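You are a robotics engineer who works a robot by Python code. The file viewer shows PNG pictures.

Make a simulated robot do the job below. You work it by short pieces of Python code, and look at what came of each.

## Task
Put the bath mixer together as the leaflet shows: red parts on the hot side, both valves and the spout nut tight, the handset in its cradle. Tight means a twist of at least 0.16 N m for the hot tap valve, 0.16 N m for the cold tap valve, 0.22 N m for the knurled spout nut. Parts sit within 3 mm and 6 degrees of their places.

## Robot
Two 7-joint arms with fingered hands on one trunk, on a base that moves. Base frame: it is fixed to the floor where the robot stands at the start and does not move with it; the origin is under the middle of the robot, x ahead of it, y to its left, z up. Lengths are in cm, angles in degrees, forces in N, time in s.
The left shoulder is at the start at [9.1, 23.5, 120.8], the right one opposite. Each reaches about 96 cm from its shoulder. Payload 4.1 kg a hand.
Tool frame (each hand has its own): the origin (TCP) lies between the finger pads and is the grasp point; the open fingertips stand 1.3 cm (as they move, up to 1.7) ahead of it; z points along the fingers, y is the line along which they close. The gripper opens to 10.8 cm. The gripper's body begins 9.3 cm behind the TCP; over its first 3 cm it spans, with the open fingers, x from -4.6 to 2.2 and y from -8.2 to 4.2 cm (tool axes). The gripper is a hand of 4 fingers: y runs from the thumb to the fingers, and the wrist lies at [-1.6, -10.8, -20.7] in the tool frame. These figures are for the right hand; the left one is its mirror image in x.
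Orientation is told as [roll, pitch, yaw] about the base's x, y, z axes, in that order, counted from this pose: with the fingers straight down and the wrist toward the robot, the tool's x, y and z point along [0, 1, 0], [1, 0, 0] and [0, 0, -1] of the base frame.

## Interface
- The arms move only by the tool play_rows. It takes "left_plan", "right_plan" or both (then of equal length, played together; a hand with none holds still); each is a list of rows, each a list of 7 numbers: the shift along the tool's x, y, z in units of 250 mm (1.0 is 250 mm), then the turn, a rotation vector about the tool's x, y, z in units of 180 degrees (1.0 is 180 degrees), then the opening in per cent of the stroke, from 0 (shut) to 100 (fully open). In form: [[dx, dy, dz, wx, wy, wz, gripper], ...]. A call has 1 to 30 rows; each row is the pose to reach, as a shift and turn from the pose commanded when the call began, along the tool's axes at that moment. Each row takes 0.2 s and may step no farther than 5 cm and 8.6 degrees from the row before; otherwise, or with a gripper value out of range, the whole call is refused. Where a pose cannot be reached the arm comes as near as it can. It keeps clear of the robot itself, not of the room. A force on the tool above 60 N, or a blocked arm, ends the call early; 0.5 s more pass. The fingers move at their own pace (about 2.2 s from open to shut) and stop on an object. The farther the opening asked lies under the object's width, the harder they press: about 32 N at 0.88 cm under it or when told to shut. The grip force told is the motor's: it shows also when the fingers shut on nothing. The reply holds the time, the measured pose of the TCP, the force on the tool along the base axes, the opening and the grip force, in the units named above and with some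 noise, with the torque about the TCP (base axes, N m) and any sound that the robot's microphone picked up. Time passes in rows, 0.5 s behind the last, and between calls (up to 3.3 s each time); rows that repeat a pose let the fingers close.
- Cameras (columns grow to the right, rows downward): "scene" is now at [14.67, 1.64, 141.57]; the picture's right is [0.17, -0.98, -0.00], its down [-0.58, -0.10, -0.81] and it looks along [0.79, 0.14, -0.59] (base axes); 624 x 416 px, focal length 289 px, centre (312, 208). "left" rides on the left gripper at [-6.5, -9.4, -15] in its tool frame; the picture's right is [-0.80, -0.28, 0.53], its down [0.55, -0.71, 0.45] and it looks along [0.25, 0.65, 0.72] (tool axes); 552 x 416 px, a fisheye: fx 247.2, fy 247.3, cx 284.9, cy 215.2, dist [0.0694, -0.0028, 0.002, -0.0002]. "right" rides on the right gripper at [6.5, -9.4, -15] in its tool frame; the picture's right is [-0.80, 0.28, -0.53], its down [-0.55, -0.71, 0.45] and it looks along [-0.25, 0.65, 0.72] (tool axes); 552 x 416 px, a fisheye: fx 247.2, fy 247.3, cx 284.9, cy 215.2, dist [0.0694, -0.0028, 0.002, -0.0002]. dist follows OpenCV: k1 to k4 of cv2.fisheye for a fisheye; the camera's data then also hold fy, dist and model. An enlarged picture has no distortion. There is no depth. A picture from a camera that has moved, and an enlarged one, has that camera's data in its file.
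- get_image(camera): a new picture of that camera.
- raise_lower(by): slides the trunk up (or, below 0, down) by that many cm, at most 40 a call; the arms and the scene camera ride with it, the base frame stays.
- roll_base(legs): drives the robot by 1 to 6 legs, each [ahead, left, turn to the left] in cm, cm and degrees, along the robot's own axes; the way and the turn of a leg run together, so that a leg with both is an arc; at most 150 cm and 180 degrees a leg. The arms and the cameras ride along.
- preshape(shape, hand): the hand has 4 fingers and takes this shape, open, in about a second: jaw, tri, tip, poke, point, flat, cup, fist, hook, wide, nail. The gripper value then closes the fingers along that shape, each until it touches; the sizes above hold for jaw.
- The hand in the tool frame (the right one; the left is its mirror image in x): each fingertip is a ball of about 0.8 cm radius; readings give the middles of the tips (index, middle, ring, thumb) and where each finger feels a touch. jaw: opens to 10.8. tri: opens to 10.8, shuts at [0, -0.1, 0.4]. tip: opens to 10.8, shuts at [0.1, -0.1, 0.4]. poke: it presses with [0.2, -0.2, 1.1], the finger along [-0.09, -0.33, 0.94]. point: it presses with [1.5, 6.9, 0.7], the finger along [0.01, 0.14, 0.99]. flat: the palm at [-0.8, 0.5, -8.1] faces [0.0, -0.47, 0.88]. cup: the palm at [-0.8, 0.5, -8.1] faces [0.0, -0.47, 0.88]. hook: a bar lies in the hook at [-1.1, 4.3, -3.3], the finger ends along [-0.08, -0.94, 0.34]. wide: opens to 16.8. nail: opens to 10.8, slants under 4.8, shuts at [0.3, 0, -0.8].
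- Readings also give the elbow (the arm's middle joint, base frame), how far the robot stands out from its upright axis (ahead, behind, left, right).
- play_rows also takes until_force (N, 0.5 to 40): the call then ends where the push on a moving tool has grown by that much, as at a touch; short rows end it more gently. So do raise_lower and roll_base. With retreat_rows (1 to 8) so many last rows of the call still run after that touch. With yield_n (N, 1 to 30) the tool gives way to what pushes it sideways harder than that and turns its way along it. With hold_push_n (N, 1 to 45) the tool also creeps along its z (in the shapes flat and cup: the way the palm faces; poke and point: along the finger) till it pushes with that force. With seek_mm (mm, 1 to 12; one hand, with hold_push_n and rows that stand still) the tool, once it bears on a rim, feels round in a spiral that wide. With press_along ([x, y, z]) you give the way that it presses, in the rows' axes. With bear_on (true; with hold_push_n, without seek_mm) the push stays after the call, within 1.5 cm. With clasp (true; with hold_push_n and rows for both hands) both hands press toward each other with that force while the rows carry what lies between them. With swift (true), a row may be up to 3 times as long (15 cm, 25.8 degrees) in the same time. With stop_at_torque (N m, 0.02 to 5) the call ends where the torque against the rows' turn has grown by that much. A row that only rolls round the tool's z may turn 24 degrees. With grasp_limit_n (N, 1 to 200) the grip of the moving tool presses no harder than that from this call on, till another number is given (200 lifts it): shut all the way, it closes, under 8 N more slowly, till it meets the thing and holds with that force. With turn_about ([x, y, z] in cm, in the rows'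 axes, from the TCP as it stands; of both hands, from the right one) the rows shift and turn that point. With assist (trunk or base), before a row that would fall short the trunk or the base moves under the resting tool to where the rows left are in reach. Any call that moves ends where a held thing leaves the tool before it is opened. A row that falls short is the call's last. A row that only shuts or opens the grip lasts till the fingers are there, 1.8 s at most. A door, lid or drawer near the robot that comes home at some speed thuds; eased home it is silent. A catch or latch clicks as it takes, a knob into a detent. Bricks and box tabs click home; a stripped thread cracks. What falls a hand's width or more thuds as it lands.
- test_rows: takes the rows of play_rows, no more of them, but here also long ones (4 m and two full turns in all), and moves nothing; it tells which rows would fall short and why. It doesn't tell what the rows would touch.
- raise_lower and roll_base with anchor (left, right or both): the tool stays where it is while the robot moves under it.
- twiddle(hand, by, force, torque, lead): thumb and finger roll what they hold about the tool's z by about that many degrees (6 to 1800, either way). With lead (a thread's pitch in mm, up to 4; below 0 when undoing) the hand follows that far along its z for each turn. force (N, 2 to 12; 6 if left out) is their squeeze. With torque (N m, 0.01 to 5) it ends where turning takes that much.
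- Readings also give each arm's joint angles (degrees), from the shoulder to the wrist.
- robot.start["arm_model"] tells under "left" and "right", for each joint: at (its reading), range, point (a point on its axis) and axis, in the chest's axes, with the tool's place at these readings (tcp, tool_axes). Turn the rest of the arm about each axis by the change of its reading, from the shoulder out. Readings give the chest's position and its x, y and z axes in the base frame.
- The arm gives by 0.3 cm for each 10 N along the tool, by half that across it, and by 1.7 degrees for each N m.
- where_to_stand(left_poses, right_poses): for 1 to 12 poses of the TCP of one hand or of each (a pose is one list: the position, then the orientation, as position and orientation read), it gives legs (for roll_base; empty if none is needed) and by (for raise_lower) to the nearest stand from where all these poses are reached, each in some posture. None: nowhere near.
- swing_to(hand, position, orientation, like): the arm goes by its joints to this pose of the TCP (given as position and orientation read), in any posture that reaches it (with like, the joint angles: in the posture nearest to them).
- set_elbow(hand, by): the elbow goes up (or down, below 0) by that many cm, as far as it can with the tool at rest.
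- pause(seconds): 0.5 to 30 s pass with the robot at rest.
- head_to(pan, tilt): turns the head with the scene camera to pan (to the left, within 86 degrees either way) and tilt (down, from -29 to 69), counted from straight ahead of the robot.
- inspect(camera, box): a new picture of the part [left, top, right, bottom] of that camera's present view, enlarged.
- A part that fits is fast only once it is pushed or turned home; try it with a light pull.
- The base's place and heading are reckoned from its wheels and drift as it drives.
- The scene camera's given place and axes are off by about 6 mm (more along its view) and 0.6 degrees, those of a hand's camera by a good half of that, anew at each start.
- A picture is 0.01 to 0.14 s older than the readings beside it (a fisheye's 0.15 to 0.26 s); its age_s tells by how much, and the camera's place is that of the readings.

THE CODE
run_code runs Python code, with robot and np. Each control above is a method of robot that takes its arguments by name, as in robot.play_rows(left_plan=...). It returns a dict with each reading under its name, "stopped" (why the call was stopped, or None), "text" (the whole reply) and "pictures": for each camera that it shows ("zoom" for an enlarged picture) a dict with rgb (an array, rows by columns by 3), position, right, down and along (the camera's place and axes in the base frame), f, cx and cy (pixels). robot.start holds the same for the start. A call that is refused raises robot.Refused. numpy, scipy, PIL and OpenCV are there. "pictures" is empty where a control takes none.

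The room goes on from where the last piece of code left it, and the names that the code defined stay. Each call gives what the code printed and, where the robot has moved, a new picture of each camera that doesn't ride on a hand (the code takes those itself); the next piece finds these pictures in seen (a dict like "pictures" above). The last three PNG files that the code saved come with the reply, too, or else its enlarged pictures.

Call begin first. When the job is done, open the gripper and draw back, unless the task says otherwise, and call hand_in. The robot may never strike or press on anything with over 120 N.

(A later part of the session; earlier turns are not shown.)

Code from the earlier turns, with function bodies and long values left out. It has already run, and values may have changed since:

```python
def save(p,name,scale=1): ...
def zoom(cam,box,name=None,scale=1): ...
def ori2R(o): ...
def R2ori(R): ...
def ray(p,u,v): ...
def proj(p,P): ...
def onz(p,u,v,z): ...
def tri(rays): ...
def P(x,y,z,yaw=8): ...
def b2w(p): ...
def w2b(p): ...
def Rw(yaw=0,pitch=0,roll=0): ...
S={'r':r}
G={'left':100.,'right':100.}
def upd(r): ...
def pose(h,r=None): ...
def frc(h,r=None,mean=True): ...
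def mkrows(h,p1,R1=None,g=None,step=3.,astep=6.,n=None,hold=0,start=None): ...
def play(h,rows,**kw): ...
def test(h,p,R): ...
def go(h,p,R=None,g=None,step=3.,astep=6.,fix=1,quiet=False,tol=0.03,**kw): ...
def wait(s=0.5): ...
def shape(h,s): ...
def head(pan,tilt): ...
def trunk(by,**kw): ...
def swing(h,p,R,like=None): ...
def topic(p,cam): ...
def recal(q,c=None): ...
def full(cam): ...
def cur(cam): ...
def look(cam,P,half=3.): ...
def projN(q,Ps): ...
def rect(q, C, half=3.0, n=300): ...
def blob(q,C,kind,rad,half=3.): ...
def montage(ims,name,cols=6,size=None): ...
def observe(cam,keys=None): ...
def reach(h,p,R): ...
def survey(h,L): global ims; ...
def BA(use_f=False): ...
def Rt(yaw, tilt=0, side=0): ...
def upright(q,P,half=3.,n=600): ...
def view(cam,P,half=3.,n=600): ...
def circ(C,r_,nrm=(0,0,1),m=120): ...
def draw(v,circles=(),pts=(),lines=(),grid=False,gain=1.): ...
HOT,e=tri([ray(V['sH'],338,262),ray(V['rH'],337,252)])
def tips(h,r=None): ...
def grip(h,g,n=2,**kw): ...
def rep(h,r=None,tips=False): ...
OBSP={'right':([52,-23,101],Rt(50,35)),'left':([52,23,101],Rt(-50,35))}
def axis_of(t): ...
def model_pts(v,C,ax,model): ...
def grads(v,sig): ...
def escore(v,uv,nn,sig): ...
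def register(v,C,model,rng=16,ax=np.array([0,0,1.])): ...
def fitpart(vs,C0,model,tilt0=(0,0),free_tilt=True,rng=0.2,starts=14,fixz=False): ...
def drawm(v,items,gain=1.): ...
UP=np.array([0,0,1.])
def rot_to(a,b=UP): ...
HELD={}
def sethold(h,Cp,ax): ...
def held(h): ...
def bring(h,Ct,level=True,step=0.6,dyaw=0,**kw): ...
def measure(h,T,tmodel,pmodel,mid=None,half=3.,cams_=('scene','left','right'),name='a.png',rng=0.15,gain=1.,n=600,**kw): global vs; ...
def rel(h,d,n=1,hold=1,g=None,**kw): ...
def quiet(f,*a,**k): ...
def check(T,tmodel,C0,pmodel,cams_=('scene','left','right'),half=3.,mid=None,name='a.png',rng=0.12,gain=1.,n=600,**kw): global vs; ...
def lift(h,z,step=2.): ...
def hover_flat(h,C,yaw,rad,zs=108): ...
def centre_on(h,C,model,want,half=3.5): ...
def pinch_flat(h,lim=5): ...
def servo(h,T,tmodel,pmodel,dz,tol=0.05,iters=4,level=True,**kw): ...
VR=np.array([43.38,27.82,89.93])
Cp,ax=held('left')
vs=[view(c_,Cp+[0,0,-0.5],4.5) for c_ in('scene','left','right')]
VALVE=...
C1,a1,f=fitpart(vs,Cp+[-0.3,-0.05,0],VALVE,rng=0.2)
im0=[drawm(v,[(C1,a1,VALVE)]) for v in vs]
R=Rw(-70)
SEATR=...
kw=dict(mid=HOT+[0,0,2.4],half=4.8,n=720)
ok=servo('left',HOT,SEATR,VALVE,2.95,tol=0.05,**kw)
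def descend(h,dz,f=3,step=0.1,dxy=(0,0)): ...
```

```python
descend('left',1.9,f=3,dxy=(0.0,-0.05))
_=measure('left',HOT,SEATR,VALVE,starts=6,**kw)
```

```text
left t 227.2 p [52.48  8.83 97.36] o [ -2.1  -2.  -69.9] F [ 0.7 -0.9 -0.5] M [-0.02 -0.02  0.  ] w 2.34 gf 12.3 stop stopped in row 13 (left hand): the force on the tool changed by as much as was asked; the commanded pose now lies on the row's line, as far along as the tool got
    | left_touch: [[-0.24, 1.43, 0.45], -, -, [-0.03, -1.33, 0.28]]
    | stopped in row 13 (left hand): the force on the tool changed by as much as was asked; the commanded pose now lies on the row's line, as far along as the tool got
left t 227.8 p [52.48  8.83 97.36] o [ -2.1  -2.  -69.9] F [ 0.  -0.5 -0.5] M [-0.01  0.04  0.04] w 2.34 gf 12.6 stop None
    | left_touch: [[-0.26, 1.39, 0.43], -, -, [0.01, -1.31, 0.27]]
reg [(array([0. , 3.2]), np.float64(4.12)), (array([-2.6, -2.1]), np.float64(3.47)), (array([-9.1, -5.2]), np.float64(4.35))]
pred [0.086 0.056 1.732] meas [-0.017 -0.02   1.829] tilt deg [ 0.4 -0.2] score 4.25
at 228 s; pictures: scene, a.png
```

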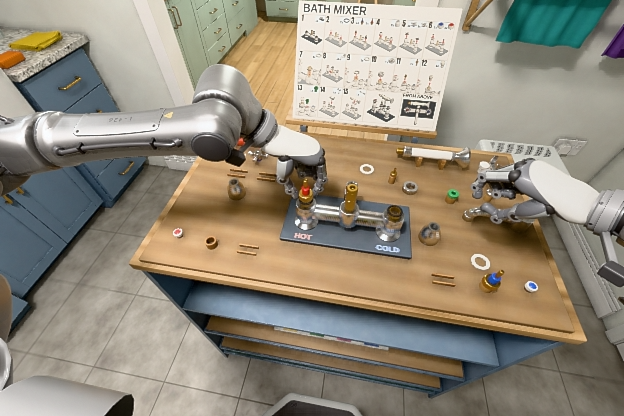

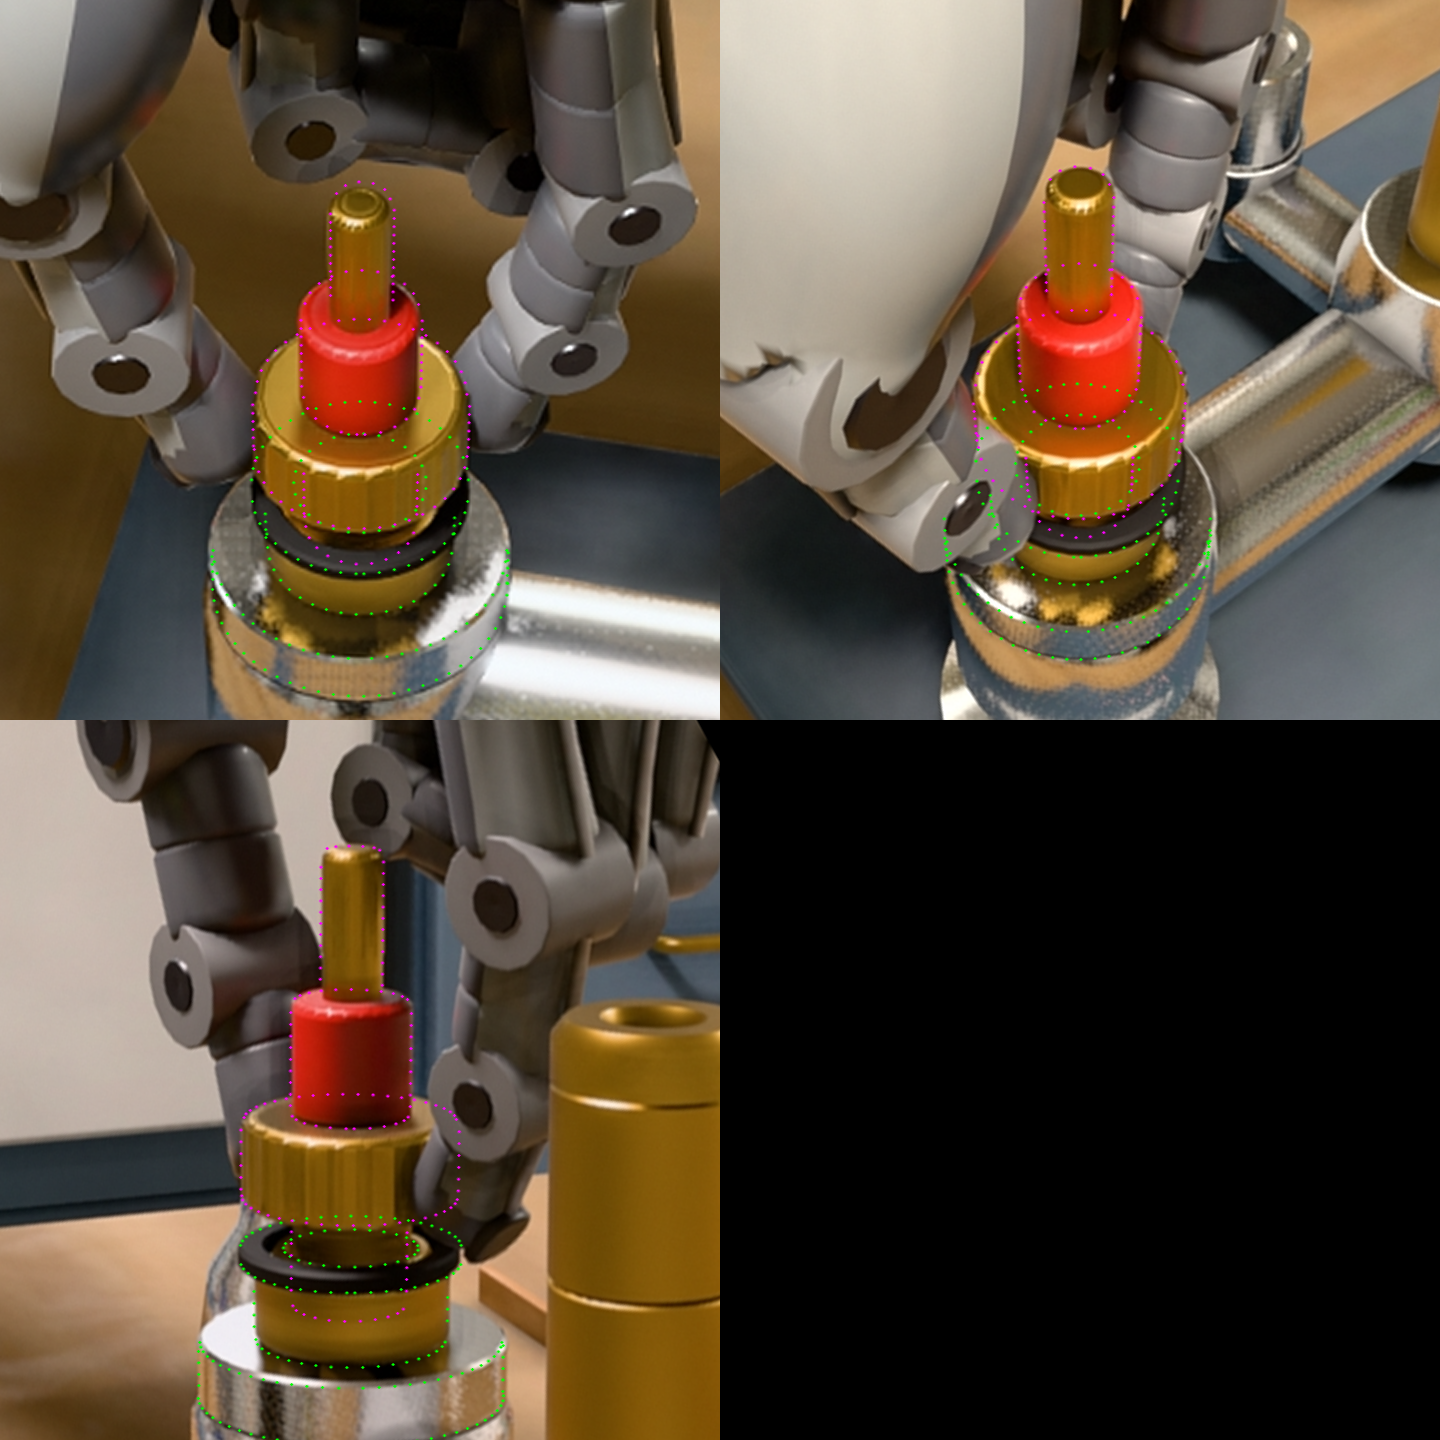

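```python
def turn(h,deg,axis_pt,stepdeg=5,push=None,torque=None,lead=0.,hold=1,**kw):
    # deg>0: clockwise seen from above, about the vertical through axis_pt
    p,R=pose(h); n=min(30-hold,max(1,int(np.ceil(abs(deg)/stepdeg)))); dn=R.T@np.array([0,0,-1.])
    about=R.T@(np.array([axis_pt[0],axis_pt[1],p[2]])-p)
    rows=[[float(x) for x in np.r_[dn*lead*deg/360*(i+1)/n/25,dn*deg*(i+1)/n/180]]+[G[h]] for i in range(n)]; rows+=[rows[-1]]*hold
    k=dict(turn_about=[float(x) for x in about])
    if push: k.update(hold_push_n=push,press_along=[float(x) for x in dn])
    if torque: k['stop_at_torque']=torque
    r=play(h,rows,**k,**kw); rep(h); return r
def push(h,f,n=8,**kw):
    p,R=pose(h); dn=R.T@np.array([0,0,-1.])
    r=play(h,[[0,0,0,0,0,0,G[h]]]*n,hold_push_n=f,press_along=[float(x) for x in dn],**kw); rep(h); return r
push('left',3)
turn('left',60,held('left')[0],stepdeg=4,push=3,torque=0.15); wait(.5); rep('left',tips=True)
_=measure('left',HOT,SEATR,VALVE,starts=6,**kw)
```

```text
left t 229.8 p [52.48  8.83 97.32] o [ -2.1  -2.  -69.9] F [-0.3 -0.6  2. ] M [-0.01 -0.02 -0.01] w 2.34 gf 12.1 stop None
    | left_touch: [[-0.13, 1.39, 0.36], -, -, [-0.02, -1.32, 0.28]]
left t 233.6 p [52.54  8.49 97.28] o [  -1.5   -2.  -129.8] F [ 0.3 -2.3  2.1] M [-0.03  0.    0.04] w 2.48 gf 12.0 stop None
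    | left_touch: [[-0.21, 1.52, 0.34], -, -, [0.05, -1.29, 0.26]]
left t 234.1 p [52.54  8.5  97.29] o [  -1.5   -2.  -129.8] F [-0.1 -2.1  2.5] M [-0.03 -0.01  0.03] w 2.38 gf 11.7 stop None
    | left_touch: [[-0.14, 1.49, 0.37], -, -, [0.07, -1.34, 0.36]]
    tips [[-0.09, 1.99, 0.42], [0.84, -0.19, -6.34], [2.67, -0.45, -7.1], [0.09, -1.79, 0.22]] q [66.6, 48.6, -53.8, 107.3, 117.5, -82.7, -59.4]
reg [(array([0.8, 3.6]), np.float64(3.49)), (array([ 4.3, -6.8]), np.float64(3.4)), (array([-10.2,  -8.8]), np.float64(4.16))]
pred [ 0.009 -0.016  1.756] meas [0.023 0.022 1.759] tilt deg [-0.3  0.2] score 3.71
at 234 s; pictures: scene, a.png
```

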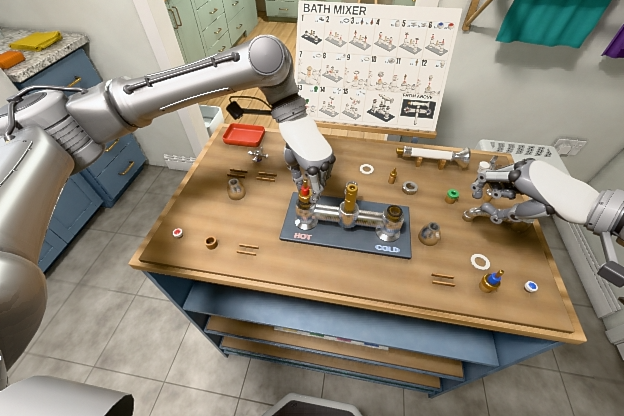

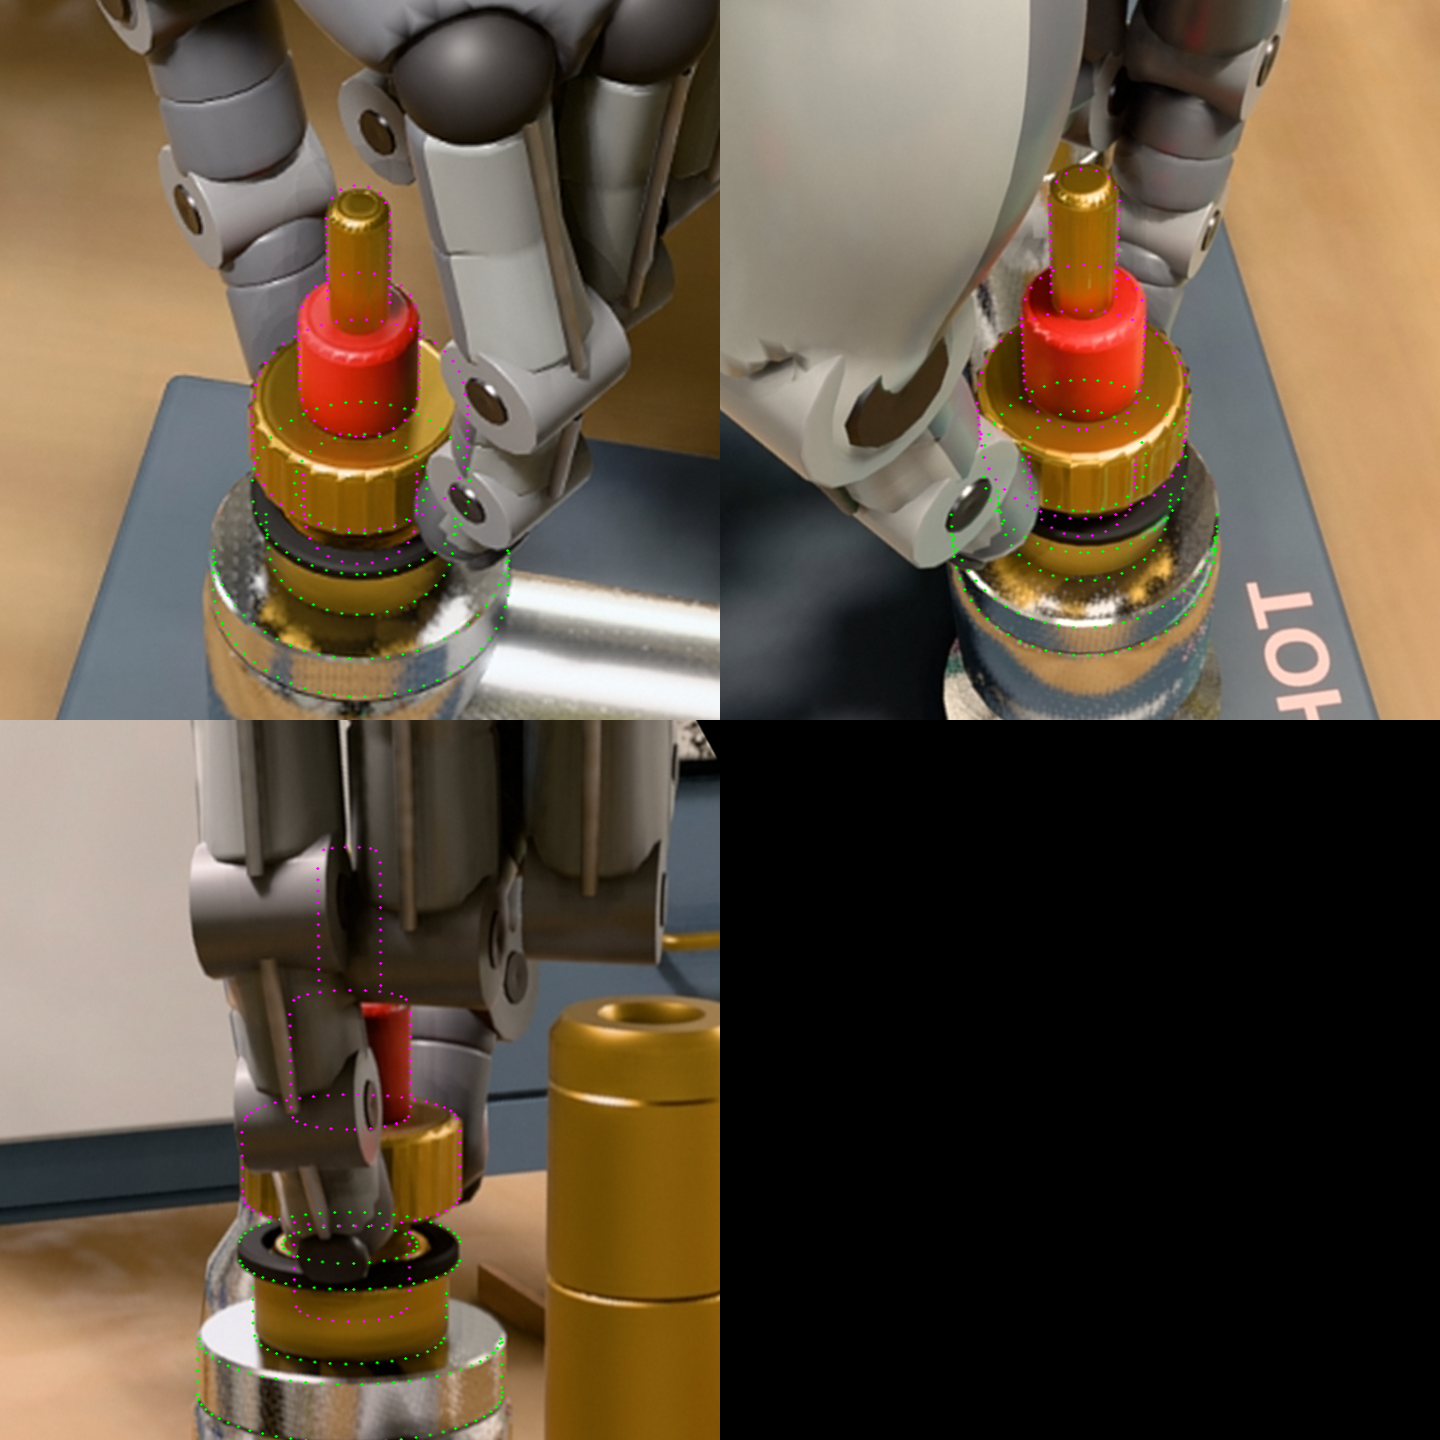

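```python
grip('left',40,n=2); rel('left',[0,0,1.0],n=2)
p,R=pose('left')
go('left',[HOT[0],HOT[1]+0.03,p[2]],Rw(-70),astep=5,fix=0,quiet=True)
VALVE2=VALVE[:-2]
def regrip(h,T,dz,model,yaw,want=(0.0,-0.03),half=4.,zt=-0.15):
    # put the TCP on the part's axis (hand camera), TCP at the origin's height + zt
    C=T+[0,0,dz]; p,R=pose(h); rel(h,[0,0,C[2]+zt-p[2]],n=3,until_force=3); wait(.5)
    for i in range(3):
        d,im=centre_on(h,C,model,want,half=half)
        if np.linalg.norm(d)<0.06: break
        rel(h,d); wait(.5)
    rep(h); return im
im=regrip('left',HOT,1.76,VALVE2,-70)
r=upd(robot.twiddle(hand='left',by=360,force=6,torque=0.12,lead=1.5)); rep('left',tips=True)
wait(.5); _=check(HOT,SEATR,HOT+[0,0,1.6],VALVE2,free_tilt=True,**kw)
```

```text
in tool [-0.03  0.08 -0.17] score 5.13 world [52.23  8.56 97.59]
in tool [ 0.07 -0.25 -0.14] score 5.15 world [52.19  8.68 97.59]
in tool [-0.14 -0.02 -0.25] score 5.28 world [52.1   8.7  97.59]
left t 244.3 p [52.06  8.68 97.34] o [  0.1   0.4 -70.1] F [ 0.9 -0.1 -0.1] M [0.01 0.05 0.01] w 4.36 gf 0.0 stop None
    | left_touch: [-, [0.33, 0.21, -3.33], -, -]
left t 277.6 p [51.97  8.68 97.27] o [ -0.9   0.1 110.2] F [-0.5 -0.2 -0.2] M [ 0.03  0.04 -0.02] w 7.94 gf 0.2 stop None
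    | fingers rolled: 360.0
    | strokes: 3
    tips [[0.0, 4.65, 0.41], [0.85, -0.38, -4.98], [2.72, -0.67, -5.97], [0.55, -4.55, 0.27]] q [90.0, 34.8, -80.6, 112.1, 107.6, -115.1, -152.3]
reg [(array([0.7, 9.8]), np.float64(4.31)), (array([ -9.4, -22.6]), np.float64(3.82)), (array([-10.9,  -9.6]), np.float64(4.66))]
meas [0.042 0.004 1.584] tilt deg [-0.3 -0.4] score 4.96
at 278 s; pictures: scene, a.png
```

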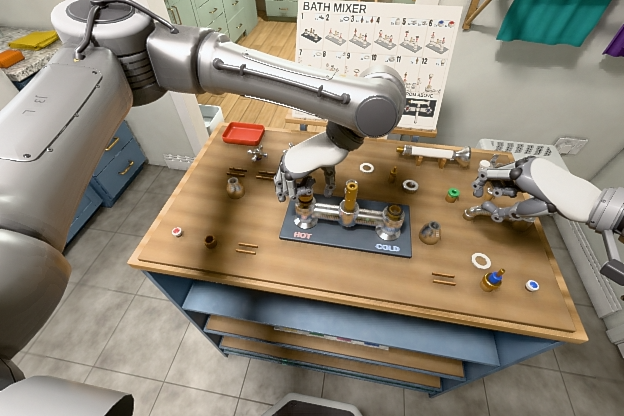

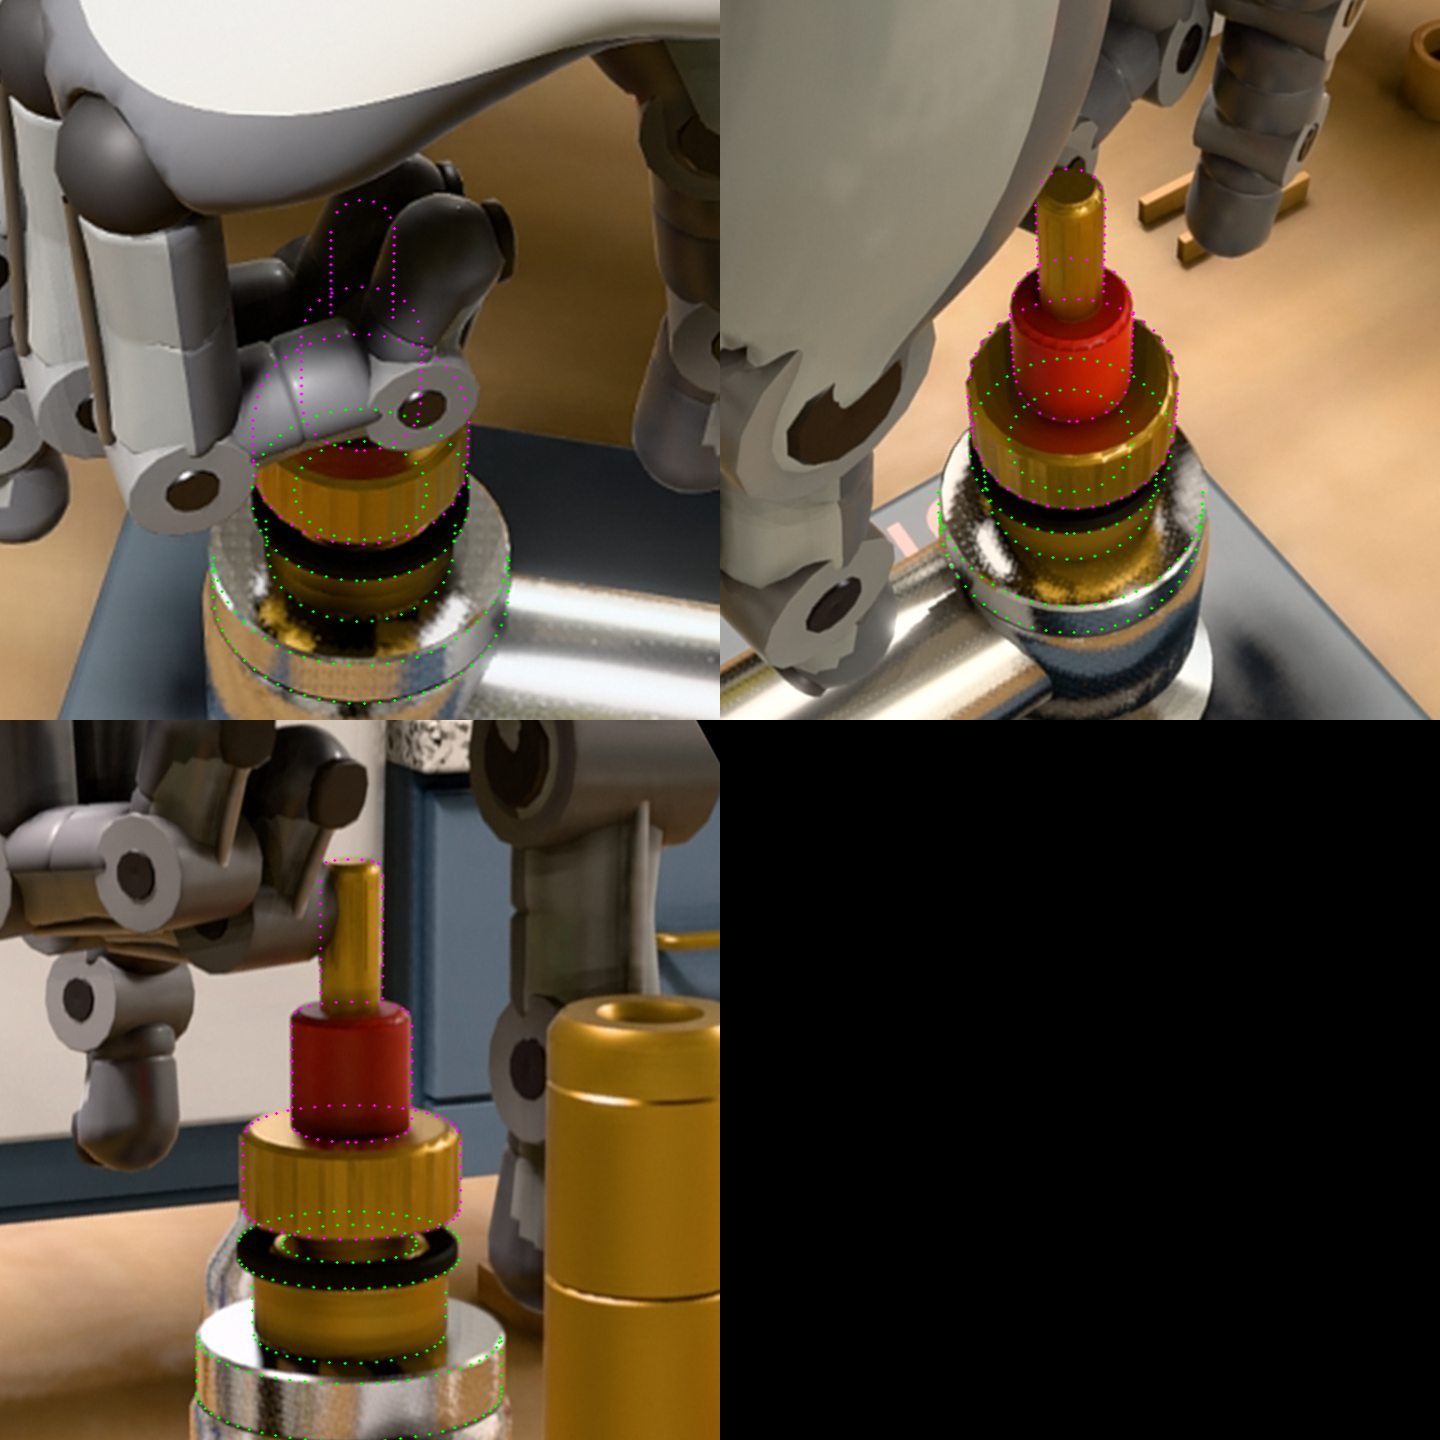

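```python
rel('left',[0,0,1.2],n=2); grip('left',42,n=3)
turn('left',-125,HOT,stepdeg=6); turn('left',-125,HOT,stepdeg=6); rep('left',tips=True)
def yaw_of(h): return R2ori(pose(h)[1])[2]
def stroke(h,T,z,y0,deg,lim=12,torque=0.1,lead=0.19,gopen=41,up=0.7,stepdeg=6,off=(0.0,-0.03),release=True):
    R=Rw(y0); c=np.array([T[0],T[1],z])-R@np.array([off[0],off[1],0])
    p,_=pose(h)
    if abs(yaw_of(h)-y0)>3: go(h,[c[0],c[1],max(p[2],z+up)],R,astep=6,fix=0,quiet=True,until_force=6)
    r=go(h,c,R,step=0.4,fix=0,quiet=True,until_force=6)
    grip(h,0,n=8,grasp_limit_n=lim); wait(.5); rep(h)
    y1=yaw_of(h); r=turn(h,deg,T,stepdeg=stepdeg,torque=torque,lead=lead)
    done=(y1-yaw_of(h))%360
    if release: grip(h,gopen,n=3); rel(h,[0,0,up],n=1,hold=0)
    print('  turned',round(done,1)); return r,done
AX={'H':HOT+[-0.04,0.02,0]}
r,a=stroke('left',AX['H'],HOT[2]+1.584-0.15,25,145)
go('left',pose('left')[0],Rw(-70),astep=6,fix=0,quiet=True)
wait(.5); _=check(HOT,SEATR,HOT+[0,0,1.5],VALVE2,free_tilt=True,**kw)
```

```text
left t 284.8 p [52.38  8.46 98.43] o [  -1.1    0.1 -124.6] F [ 1.   0.6 -0.4] M [-0.02 -0.02  0.  ] w 4.49 gf 0.1 stop None
left t 290.1 p [52.19  8.83 98.47] o [-1.7  0.1  0. ] F [-0.1  0.6  0. ] M [0.03 0.01 0.03] w 4.49 gf 0.0 stop None
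left t 290.1 p [52.19  8.83 98.47] o [-1.7  0.1  0. ] F [-0.1  0.6  0. ] M [0.03 0.01 0.03] w 4.49 gf 0.0 stop None
    tips [[0.0, 3.03, 0.51], [0.9, -0.45, -5.11], [2.75, -0.73, -5.94], [0.29, -3.16, 0.28]] q [68.1, 51.7, -71.7, 142.1, 42.3, -97.0, 101.0]
left t 292.7 p [52.34  8.82 98.1 ] o [ 0.4 -0.3 24.8] F [1.3 1.5 1.3] M [-0.04  0.01  0.01] w 4.49 gf 0.1 stop stopped in row 3 (left hand): the force on the tool changed by as much as was asked; the commanded pose now lies on the row's line, as far along as the tool got
    | left_touch: [-, [0.44, 0.02, -2.99], -, -]
    | stopped in row 3 (left hand): the force on the tool changed by as much as was asked; the commanded pose now lies on the row's line, as far along as the tool got
left t 296.3 p [52.34  8.77 98.06] o [-0.1  0.  24.9] F [-0.3  0.4  0.3] M [-0.    0.04  0.01] w 2.14 gf 5.6 stop None
    | left_touch: [[-0.12, 1.15, 0.58], -, -, [0.25, -1.77, 0.61]]
left t 302.0 p [52.04  8.37 98.53] o [   0.2   -0.1 -120.1] F [ 0.1 -0.6 13.7] M [-0.13  0.06  0.05] w 1.34 gf 12.2 stop None
    | left_touch: [[-0.02, 1.09, 1.05], -, -, [-0.02, -1.16, 0.52]]
  turned 145.0
reg [(array([-0. , 10.1]), np.float64(4.01)), (array([  2.5, -20.7]), np.float64(4.02)), (array([-12.9,  -9.8]), np.float64(4.36))]
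meas [0.047 0.024 1.533] tilt deg [ 0.1 -0.7] score 4.66
at 308 s; pictures: scene, a.png
```

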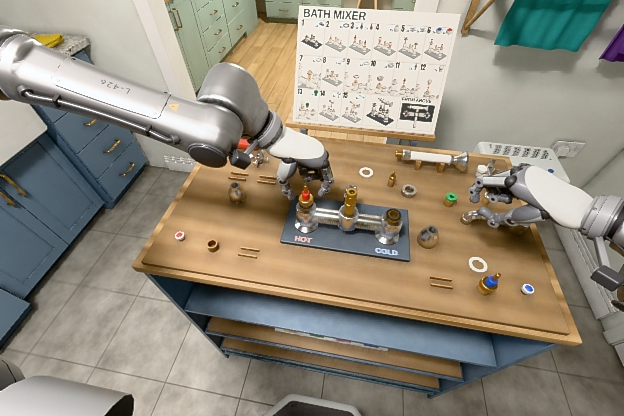

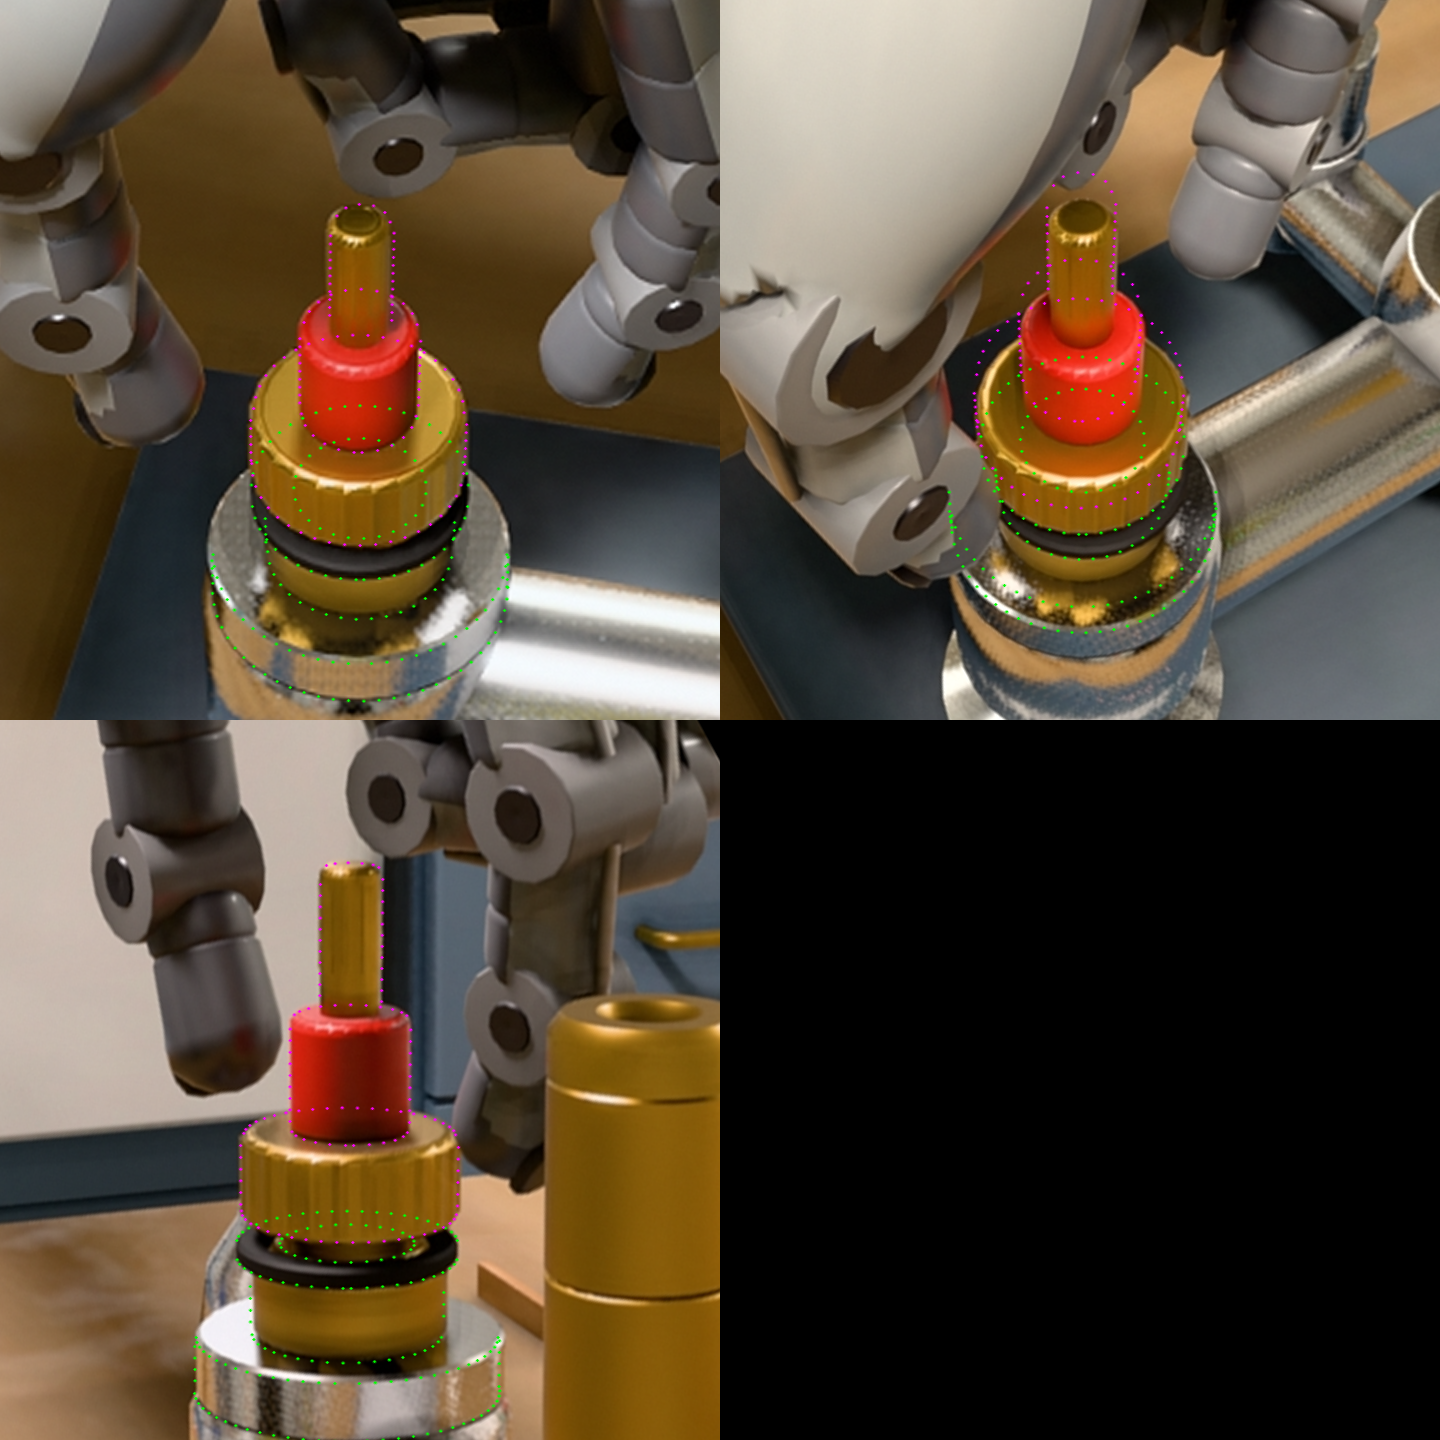

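```python
lift('left',105); shape('left','tri')
for g in(60,45,30,15):
    grip('left',g,n=2); print(g,S['r']['left_grip_width'],S['r']['left_fingertips'])
grip('left',42,n=2); wait(.5)
p,R=pose('left'); vs=[view(c_,p+[0,0,2],6) for c_ in('scene','left','right')]
montage([draw(v,pts=[p]) for v in vs if v is not None],'b.png',cols=3,size=(420,420)); print(S['r']['chest position'],S['r']['trunk travel left (down, up)'])
```

```text
60 6.47 [[-0.94, 3.92, 0.5], [1.01, 4.05, 0.4], [2.66, -0.77, -6.03], [0.4, -3.92, 0.34]]
45 4.77 [[-1.02, 3.23, 0.52], [1.03, 3.2, 0.37], [2.66, -0.77, -6.03], [0.31, -3.15, 0.37]]
30 3.33 [[-0.87, 2.37, 0.39], [1.01, 2.33, 0.4], [2.66, -0.77, -6.03], [0.19, -2.47, 0.29]]
15 1.59 [[-0.97, 1.51, 0.48], [0.95, 1.55, 0.39], [2.66, -0.77, -6.03], [-0.01, -1.8, 0.28]]
[24.41, -1.4, 121.02] [-71.5, 22.5]
at 318 s; pictures: scene, b.png
```

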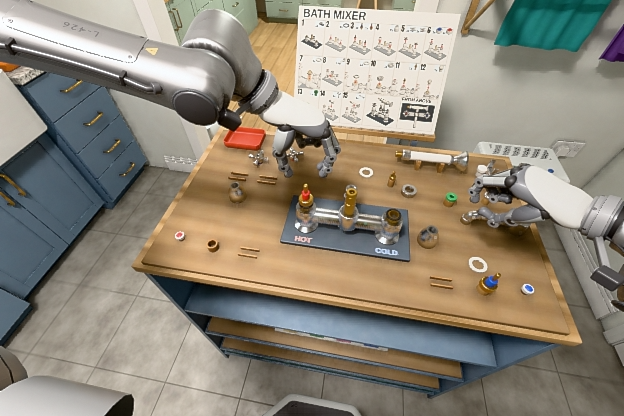

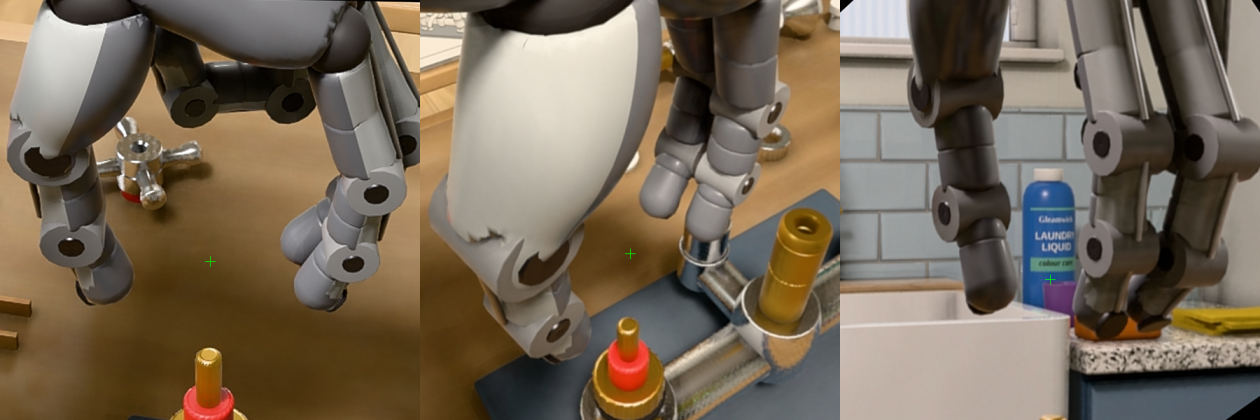

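```python
def stroke(h,T,z,y0,deg,lim=12,torque=0.1,lead=0.18,gopen=42,up=0.,stepdeg=6,off=(0.0,0.08),release=True):
    R=Rw(y0); c=np.array([T[0],T[1],z])-R@np.array([off[0],off[1],0])
    p,_=pose(h)
    if p[2]-z>1.0:
        r=go(h,[c[0],c[1],p[2]],R,astep=6,fix=0,quiet=True,until_force=6)
        r=go(h,c,R,step=0.8,fix=0,quiet=True,until_force=5)
    else: r=go(h,c,R,astep=6,fix=0,quiet=True,until_force=6)
    if r.get('stopped'): raise RuntimeError('touched on the way')
    grip(h,0,n=9,grasp_limit_n=lim); wait(.5); rep(h)
    y1=yaw_of(h); r=turn(h,deg,T,stepdeg=stepdeg,torque=torque,lead=lead)
    done=(y1-yaw_of(h)+20)%360-20
    if release: grip(h,gopen,n=3)
    print('  turned',round(done,1)); return r,done
hz=1.53
for i in range(3):
    r,a=stroke('left',AX['H'],HOT[2]+hz-0.12,5,130); hz-=0.18*a/360
    if r.get('stopped'): break
wait(.5); _=check(HOT,SEATR,HOT+[0,0,hz],VALVE2,cams_=('scene','right'),**kw); print(hz)
```

```text
left t 328.1 p [52.05  8.75 97.31] o [ 0.1 -0.2  5.1] F [1.8 1.  0.7] M [ 0.02 -0.02  0.01] w 1.76 gf 10.1 stop None
    | left_touch: [[-0.75, 1.16, 0.42], [0.63, 1.05, 0.46], -, [-0.04, -1.63, 0.2]]
left t 333.2 p [52.2   8.66 97.23] o [  -0.1   -0.5 -125. ] F [-4.5 -1.4  0. ] M [-0.02  0.05  0.06] w 1.83 gf 12.2 stop None
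    | left_touch: [[-0.77, 1.34, 0.56], [0.78, 1.13, 0.39], -, [-0.04, -1.43, 0.25]]
  turned 130.1
left t 344.5 p [52.25  8.86 97.06] o [0.  0.  4.9] F [-0.7  0.7 -0.2] M [ 0.01 -0.01  0.01] w 2.0 gf 11.9 stop None
    | left_touch: [[-0.83, 0.96, 0.39], [0.58, 1.01, 0.36], -, [0.14, -1.64, 0.31]]
left t 349.6 p [52.04  8.39 97.  ] o [   0.2   -0.5 -125. ] F [-6.   3.4  0.9] M [-0.01  0.03  0.02] w 2.02 gf 12.2 stop None
    | left_touch: [[-0.77, 1.23, 0.51], [0.71, 1.03, 0.38], -, [0.13, -1.49, 0.25]]
  turned 129.9
left t 360.6 p [52.27  8.68 97.15] o [-0.1 -0.2  5.2] F [ 1.6 -0.3 -0.1] M [-0.03 -0.04  0.02] w 1.9 gf 9.0 stop None
    | left_touch: [[-0.69, 0.87, 0.5], [0.75, 1.03, 0.44], -, [0.21, -1.72, 0.21]]
left t 365.9 p [52.06  8.53 97.1 ] o [  -0.4   -0.5 -124.9] F [-7.6 -0.6  1.3] M [0.02 0.09 0.03] w 1.76 gf 12.1 stop None
    | left_touch: [[-0.65, 1.02, 0.54], [0.67, 1.11, 0.4], -, [0.27, -1.59, 0.34]]
  turned 130.1
reg [(array([-1.1,  3.6]), np.float64(3.39)), (array([ -4.8, -11.9]), np.float64(3.33))]
meas [-0.045  0.003  1.332] tilt deg [-0.  -0.4] score 4.02
1.3349499999999999
at 370 s; pictures: scene, a.png
```

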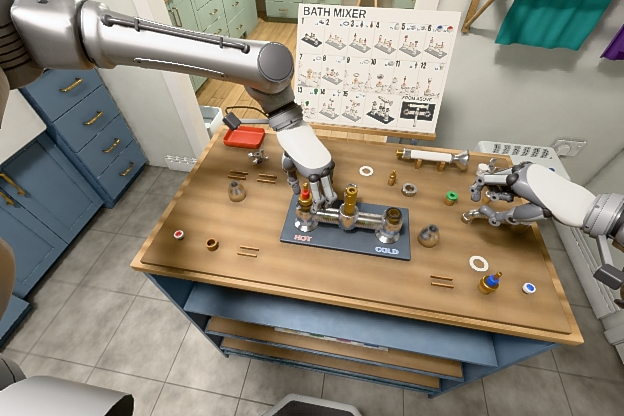

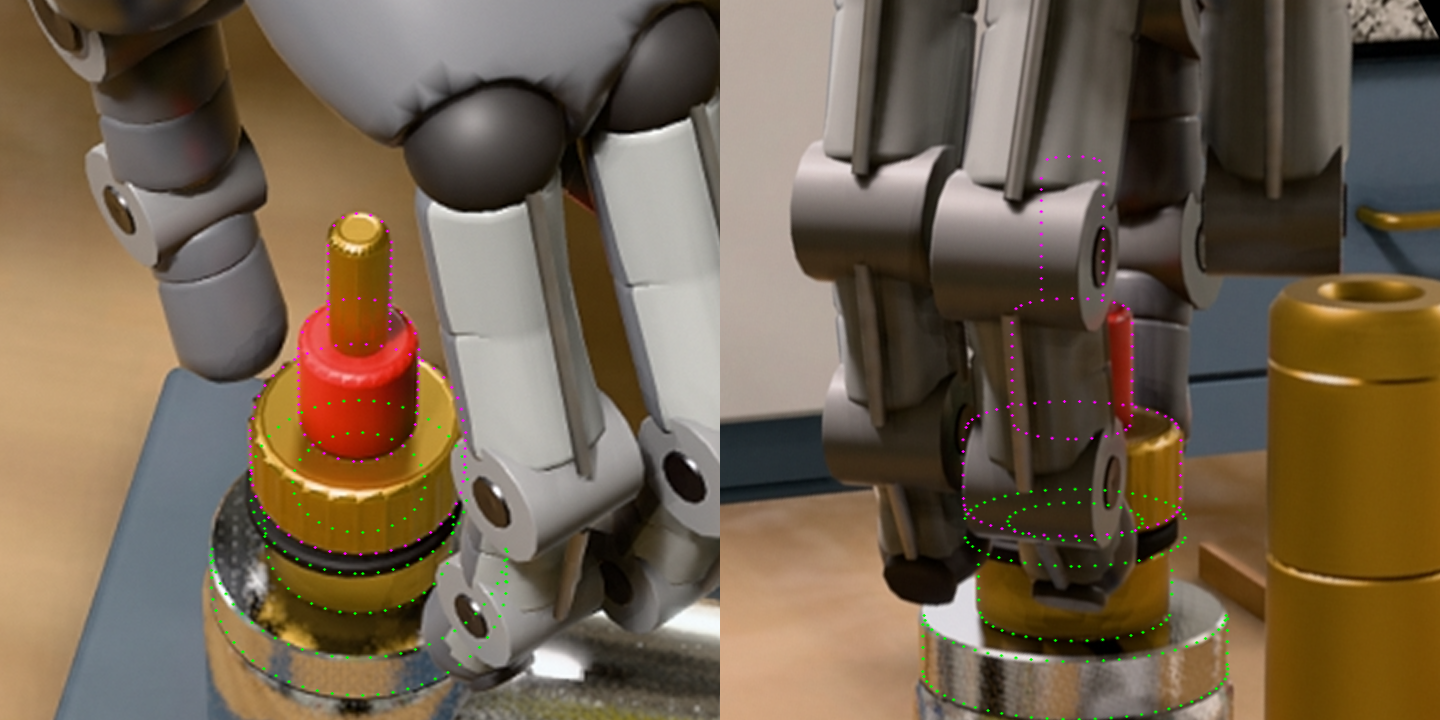

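```python
def turn(h,deg,axis_pt,stepdeg=5,push=None,torque=None,lead=0.,hold=1,drift=(0,0),**kw):
    p,R=pose(h); n=min(30-hold,max(1,int(np.ceil(abs(deg)/stepdeg)))); dn=R.T@np.array([0,0,-1.])
    about=R.T@(np.array([axis_pt[0],axis_pt[1],p[2]])-p) if axis_pt is not None else np.zeros(3)
    sh=dn*lead*deg/360+R.T@np.array([drift[0],drift[1],0])
    rows=[[float(x) for x in np.r_[sh*(i+1)/n/25,dn*deg*(i+1)/n/180]]+[G[h]] for i in range(n)]; rows+=[rows[-1]]*hold
    k=dict(turn_about=[float(x) for x in about])
    if push: k.update(hold_push_n=push,press_along=[float(x) for x in dn])
    if torque: k['stop_at_torque']=torque
    r=play(h,rows,**k,**kw); rep(h); return r
def unload(h,fz=False,iters=2,tol=1.2):
    for i in range(iters):
        wait(.6); F=frc(h)
        if np.linalg.norm(F[:2])<tol and (not fz or abs(F[2])<tol): break
        rel(h,[F[0]*0.018,F[1]*0.018,F[2]*0.03*fz])
def stroke(h,T,z,y0,deg,lim=12,torque=0.1,lead=0.18,gopen=42,stepdeg=5,off=(0.0,0.08),release=True,drift=(0,0)):
    R=Rw(y0); c=np.array([T[0],T[1],z])-R@np.array([off[0],off[1],0])
    p,_=pose(h)
    if p[2]-z>1.0:
        r=go(h,[c[0],c[1],p[2]],R,astep=6,fix=0,quiet=True,until_force=6)
        r=go(h,c,R,step=0.8,fix=0,quiet=True,until_force=5)
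    else: r=go(h,c,R,astep=6,fix=0,quiet=True,until_force=6)
    if r.get('stopped'): raise RuntimeError('touched on the way')
    grip(h,0,n=10,grasp_limit_n=lim); wait(.8); rep(h)
    y1=yaw_of(h); p,R=pose(h); r=turn(h,deg,p+R@np.array([off[0],off[1],0]),stepdeg=stepdeg,torque=torque,lead=lead,drift=drift)
    done=(y1-yaw_of(h)+20)%360-20
    if release and not r.get('stopped'): grip(h,gopen,n=3)
    print('  turned',round(done,1)); return r,done
for i in range(5):
    r,a=stroke('left',AX['H'],HOT[2]+hz-0.05,0,105,drift=(-0.1,0),stepdeg=4); hz-=0.18*a/360
    if r.get('stopped'): break
wait(.5); rep('left'); _=check(HOT,SEATR,HOT+[0,0,hz],VALVE2,cams_=('scene','right'),**kw); print(hz)
```

```text
left t 378.2 p [52.43  8.72 96.87] o [-0.1 -0.4 -0. ] F [2.  0.3 0.5] M [ 0.01 -0.03  0.04] w 1.7 gf 11.9 stop None
    | left_touch: [[-0.78, 0.73, 0.53], [0.69, 0.84, 0.38], -, [0.06, -1.79, 0.29]]
left t 384.3 p [52.19  8.57 96.91] o [  -0.5   -0.5 -105. ] F [-8.6 -6.3  1. ] M [-0.09  0.09  0.08] w 1.75 gf 11.7 stop None
    | left_touch: [[-0.84, 1.1, 0.59], [0.55, 1.11, 0.47], -, [0.04, -1.53, 0.3]]
  turned 105.0
left t 395.8 p [52.57  9.27 97.  ] o [ 0.3 -0.3 -0.1] F [ 0.1  2.2 -0. ] M [ 0.    0.01 -0.03] w 1.69 gf 12.5 stop None
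    | left_touch: [[-0.76, 1.09, 0.38], [0.56, 0.45, 0.37], -, [-0.07, -1.79, 0.36]]
left t 399.9 p [52.87  9.19 96.93] o [  0.5  -0.7 -50.3] F [ 3.6 -2.7  0.7] M [-0.07 -0.03  0.1 ] w 1.67 gf 12.2 stop stopped in row 14 (left hand): the torque grew by the amount asked; the commanded pose is now the measured one
    | left_touch: [[-0.91, 1.3, 0.54], [0.5, 0.47, 0.48], -, [-0.13, -1.31, 0.23]]
    | stopped in row 14 (left hand): the torque grew by the amount asked; the commanded pose is now the measured one
  turned 50.2
left t 400.4 p [52.89  9.18 96.92] o [  0.5  -0.7 -50.3] F [ 3.  -3.4  0.1] M [-0.07 -0.01  0.05] w 1.69 gf 12.2 stop None
    | left_touch: [[-0.94, 1.29, 0.56], [0.33, 0.43, 0.29], -, [-0.23, -1.47, 0.22]]
reg [(array([-4.2,  8. ]), np.float64(4.09)), (array([ 2.4, -2.7]), np.float64(3.84))]
meas [ 0.014 -0.022  1.3  ] tilt deg [ 0.  -0.4] score 5.49
1.25735
at 400 s; pictures: scene, a.png
```

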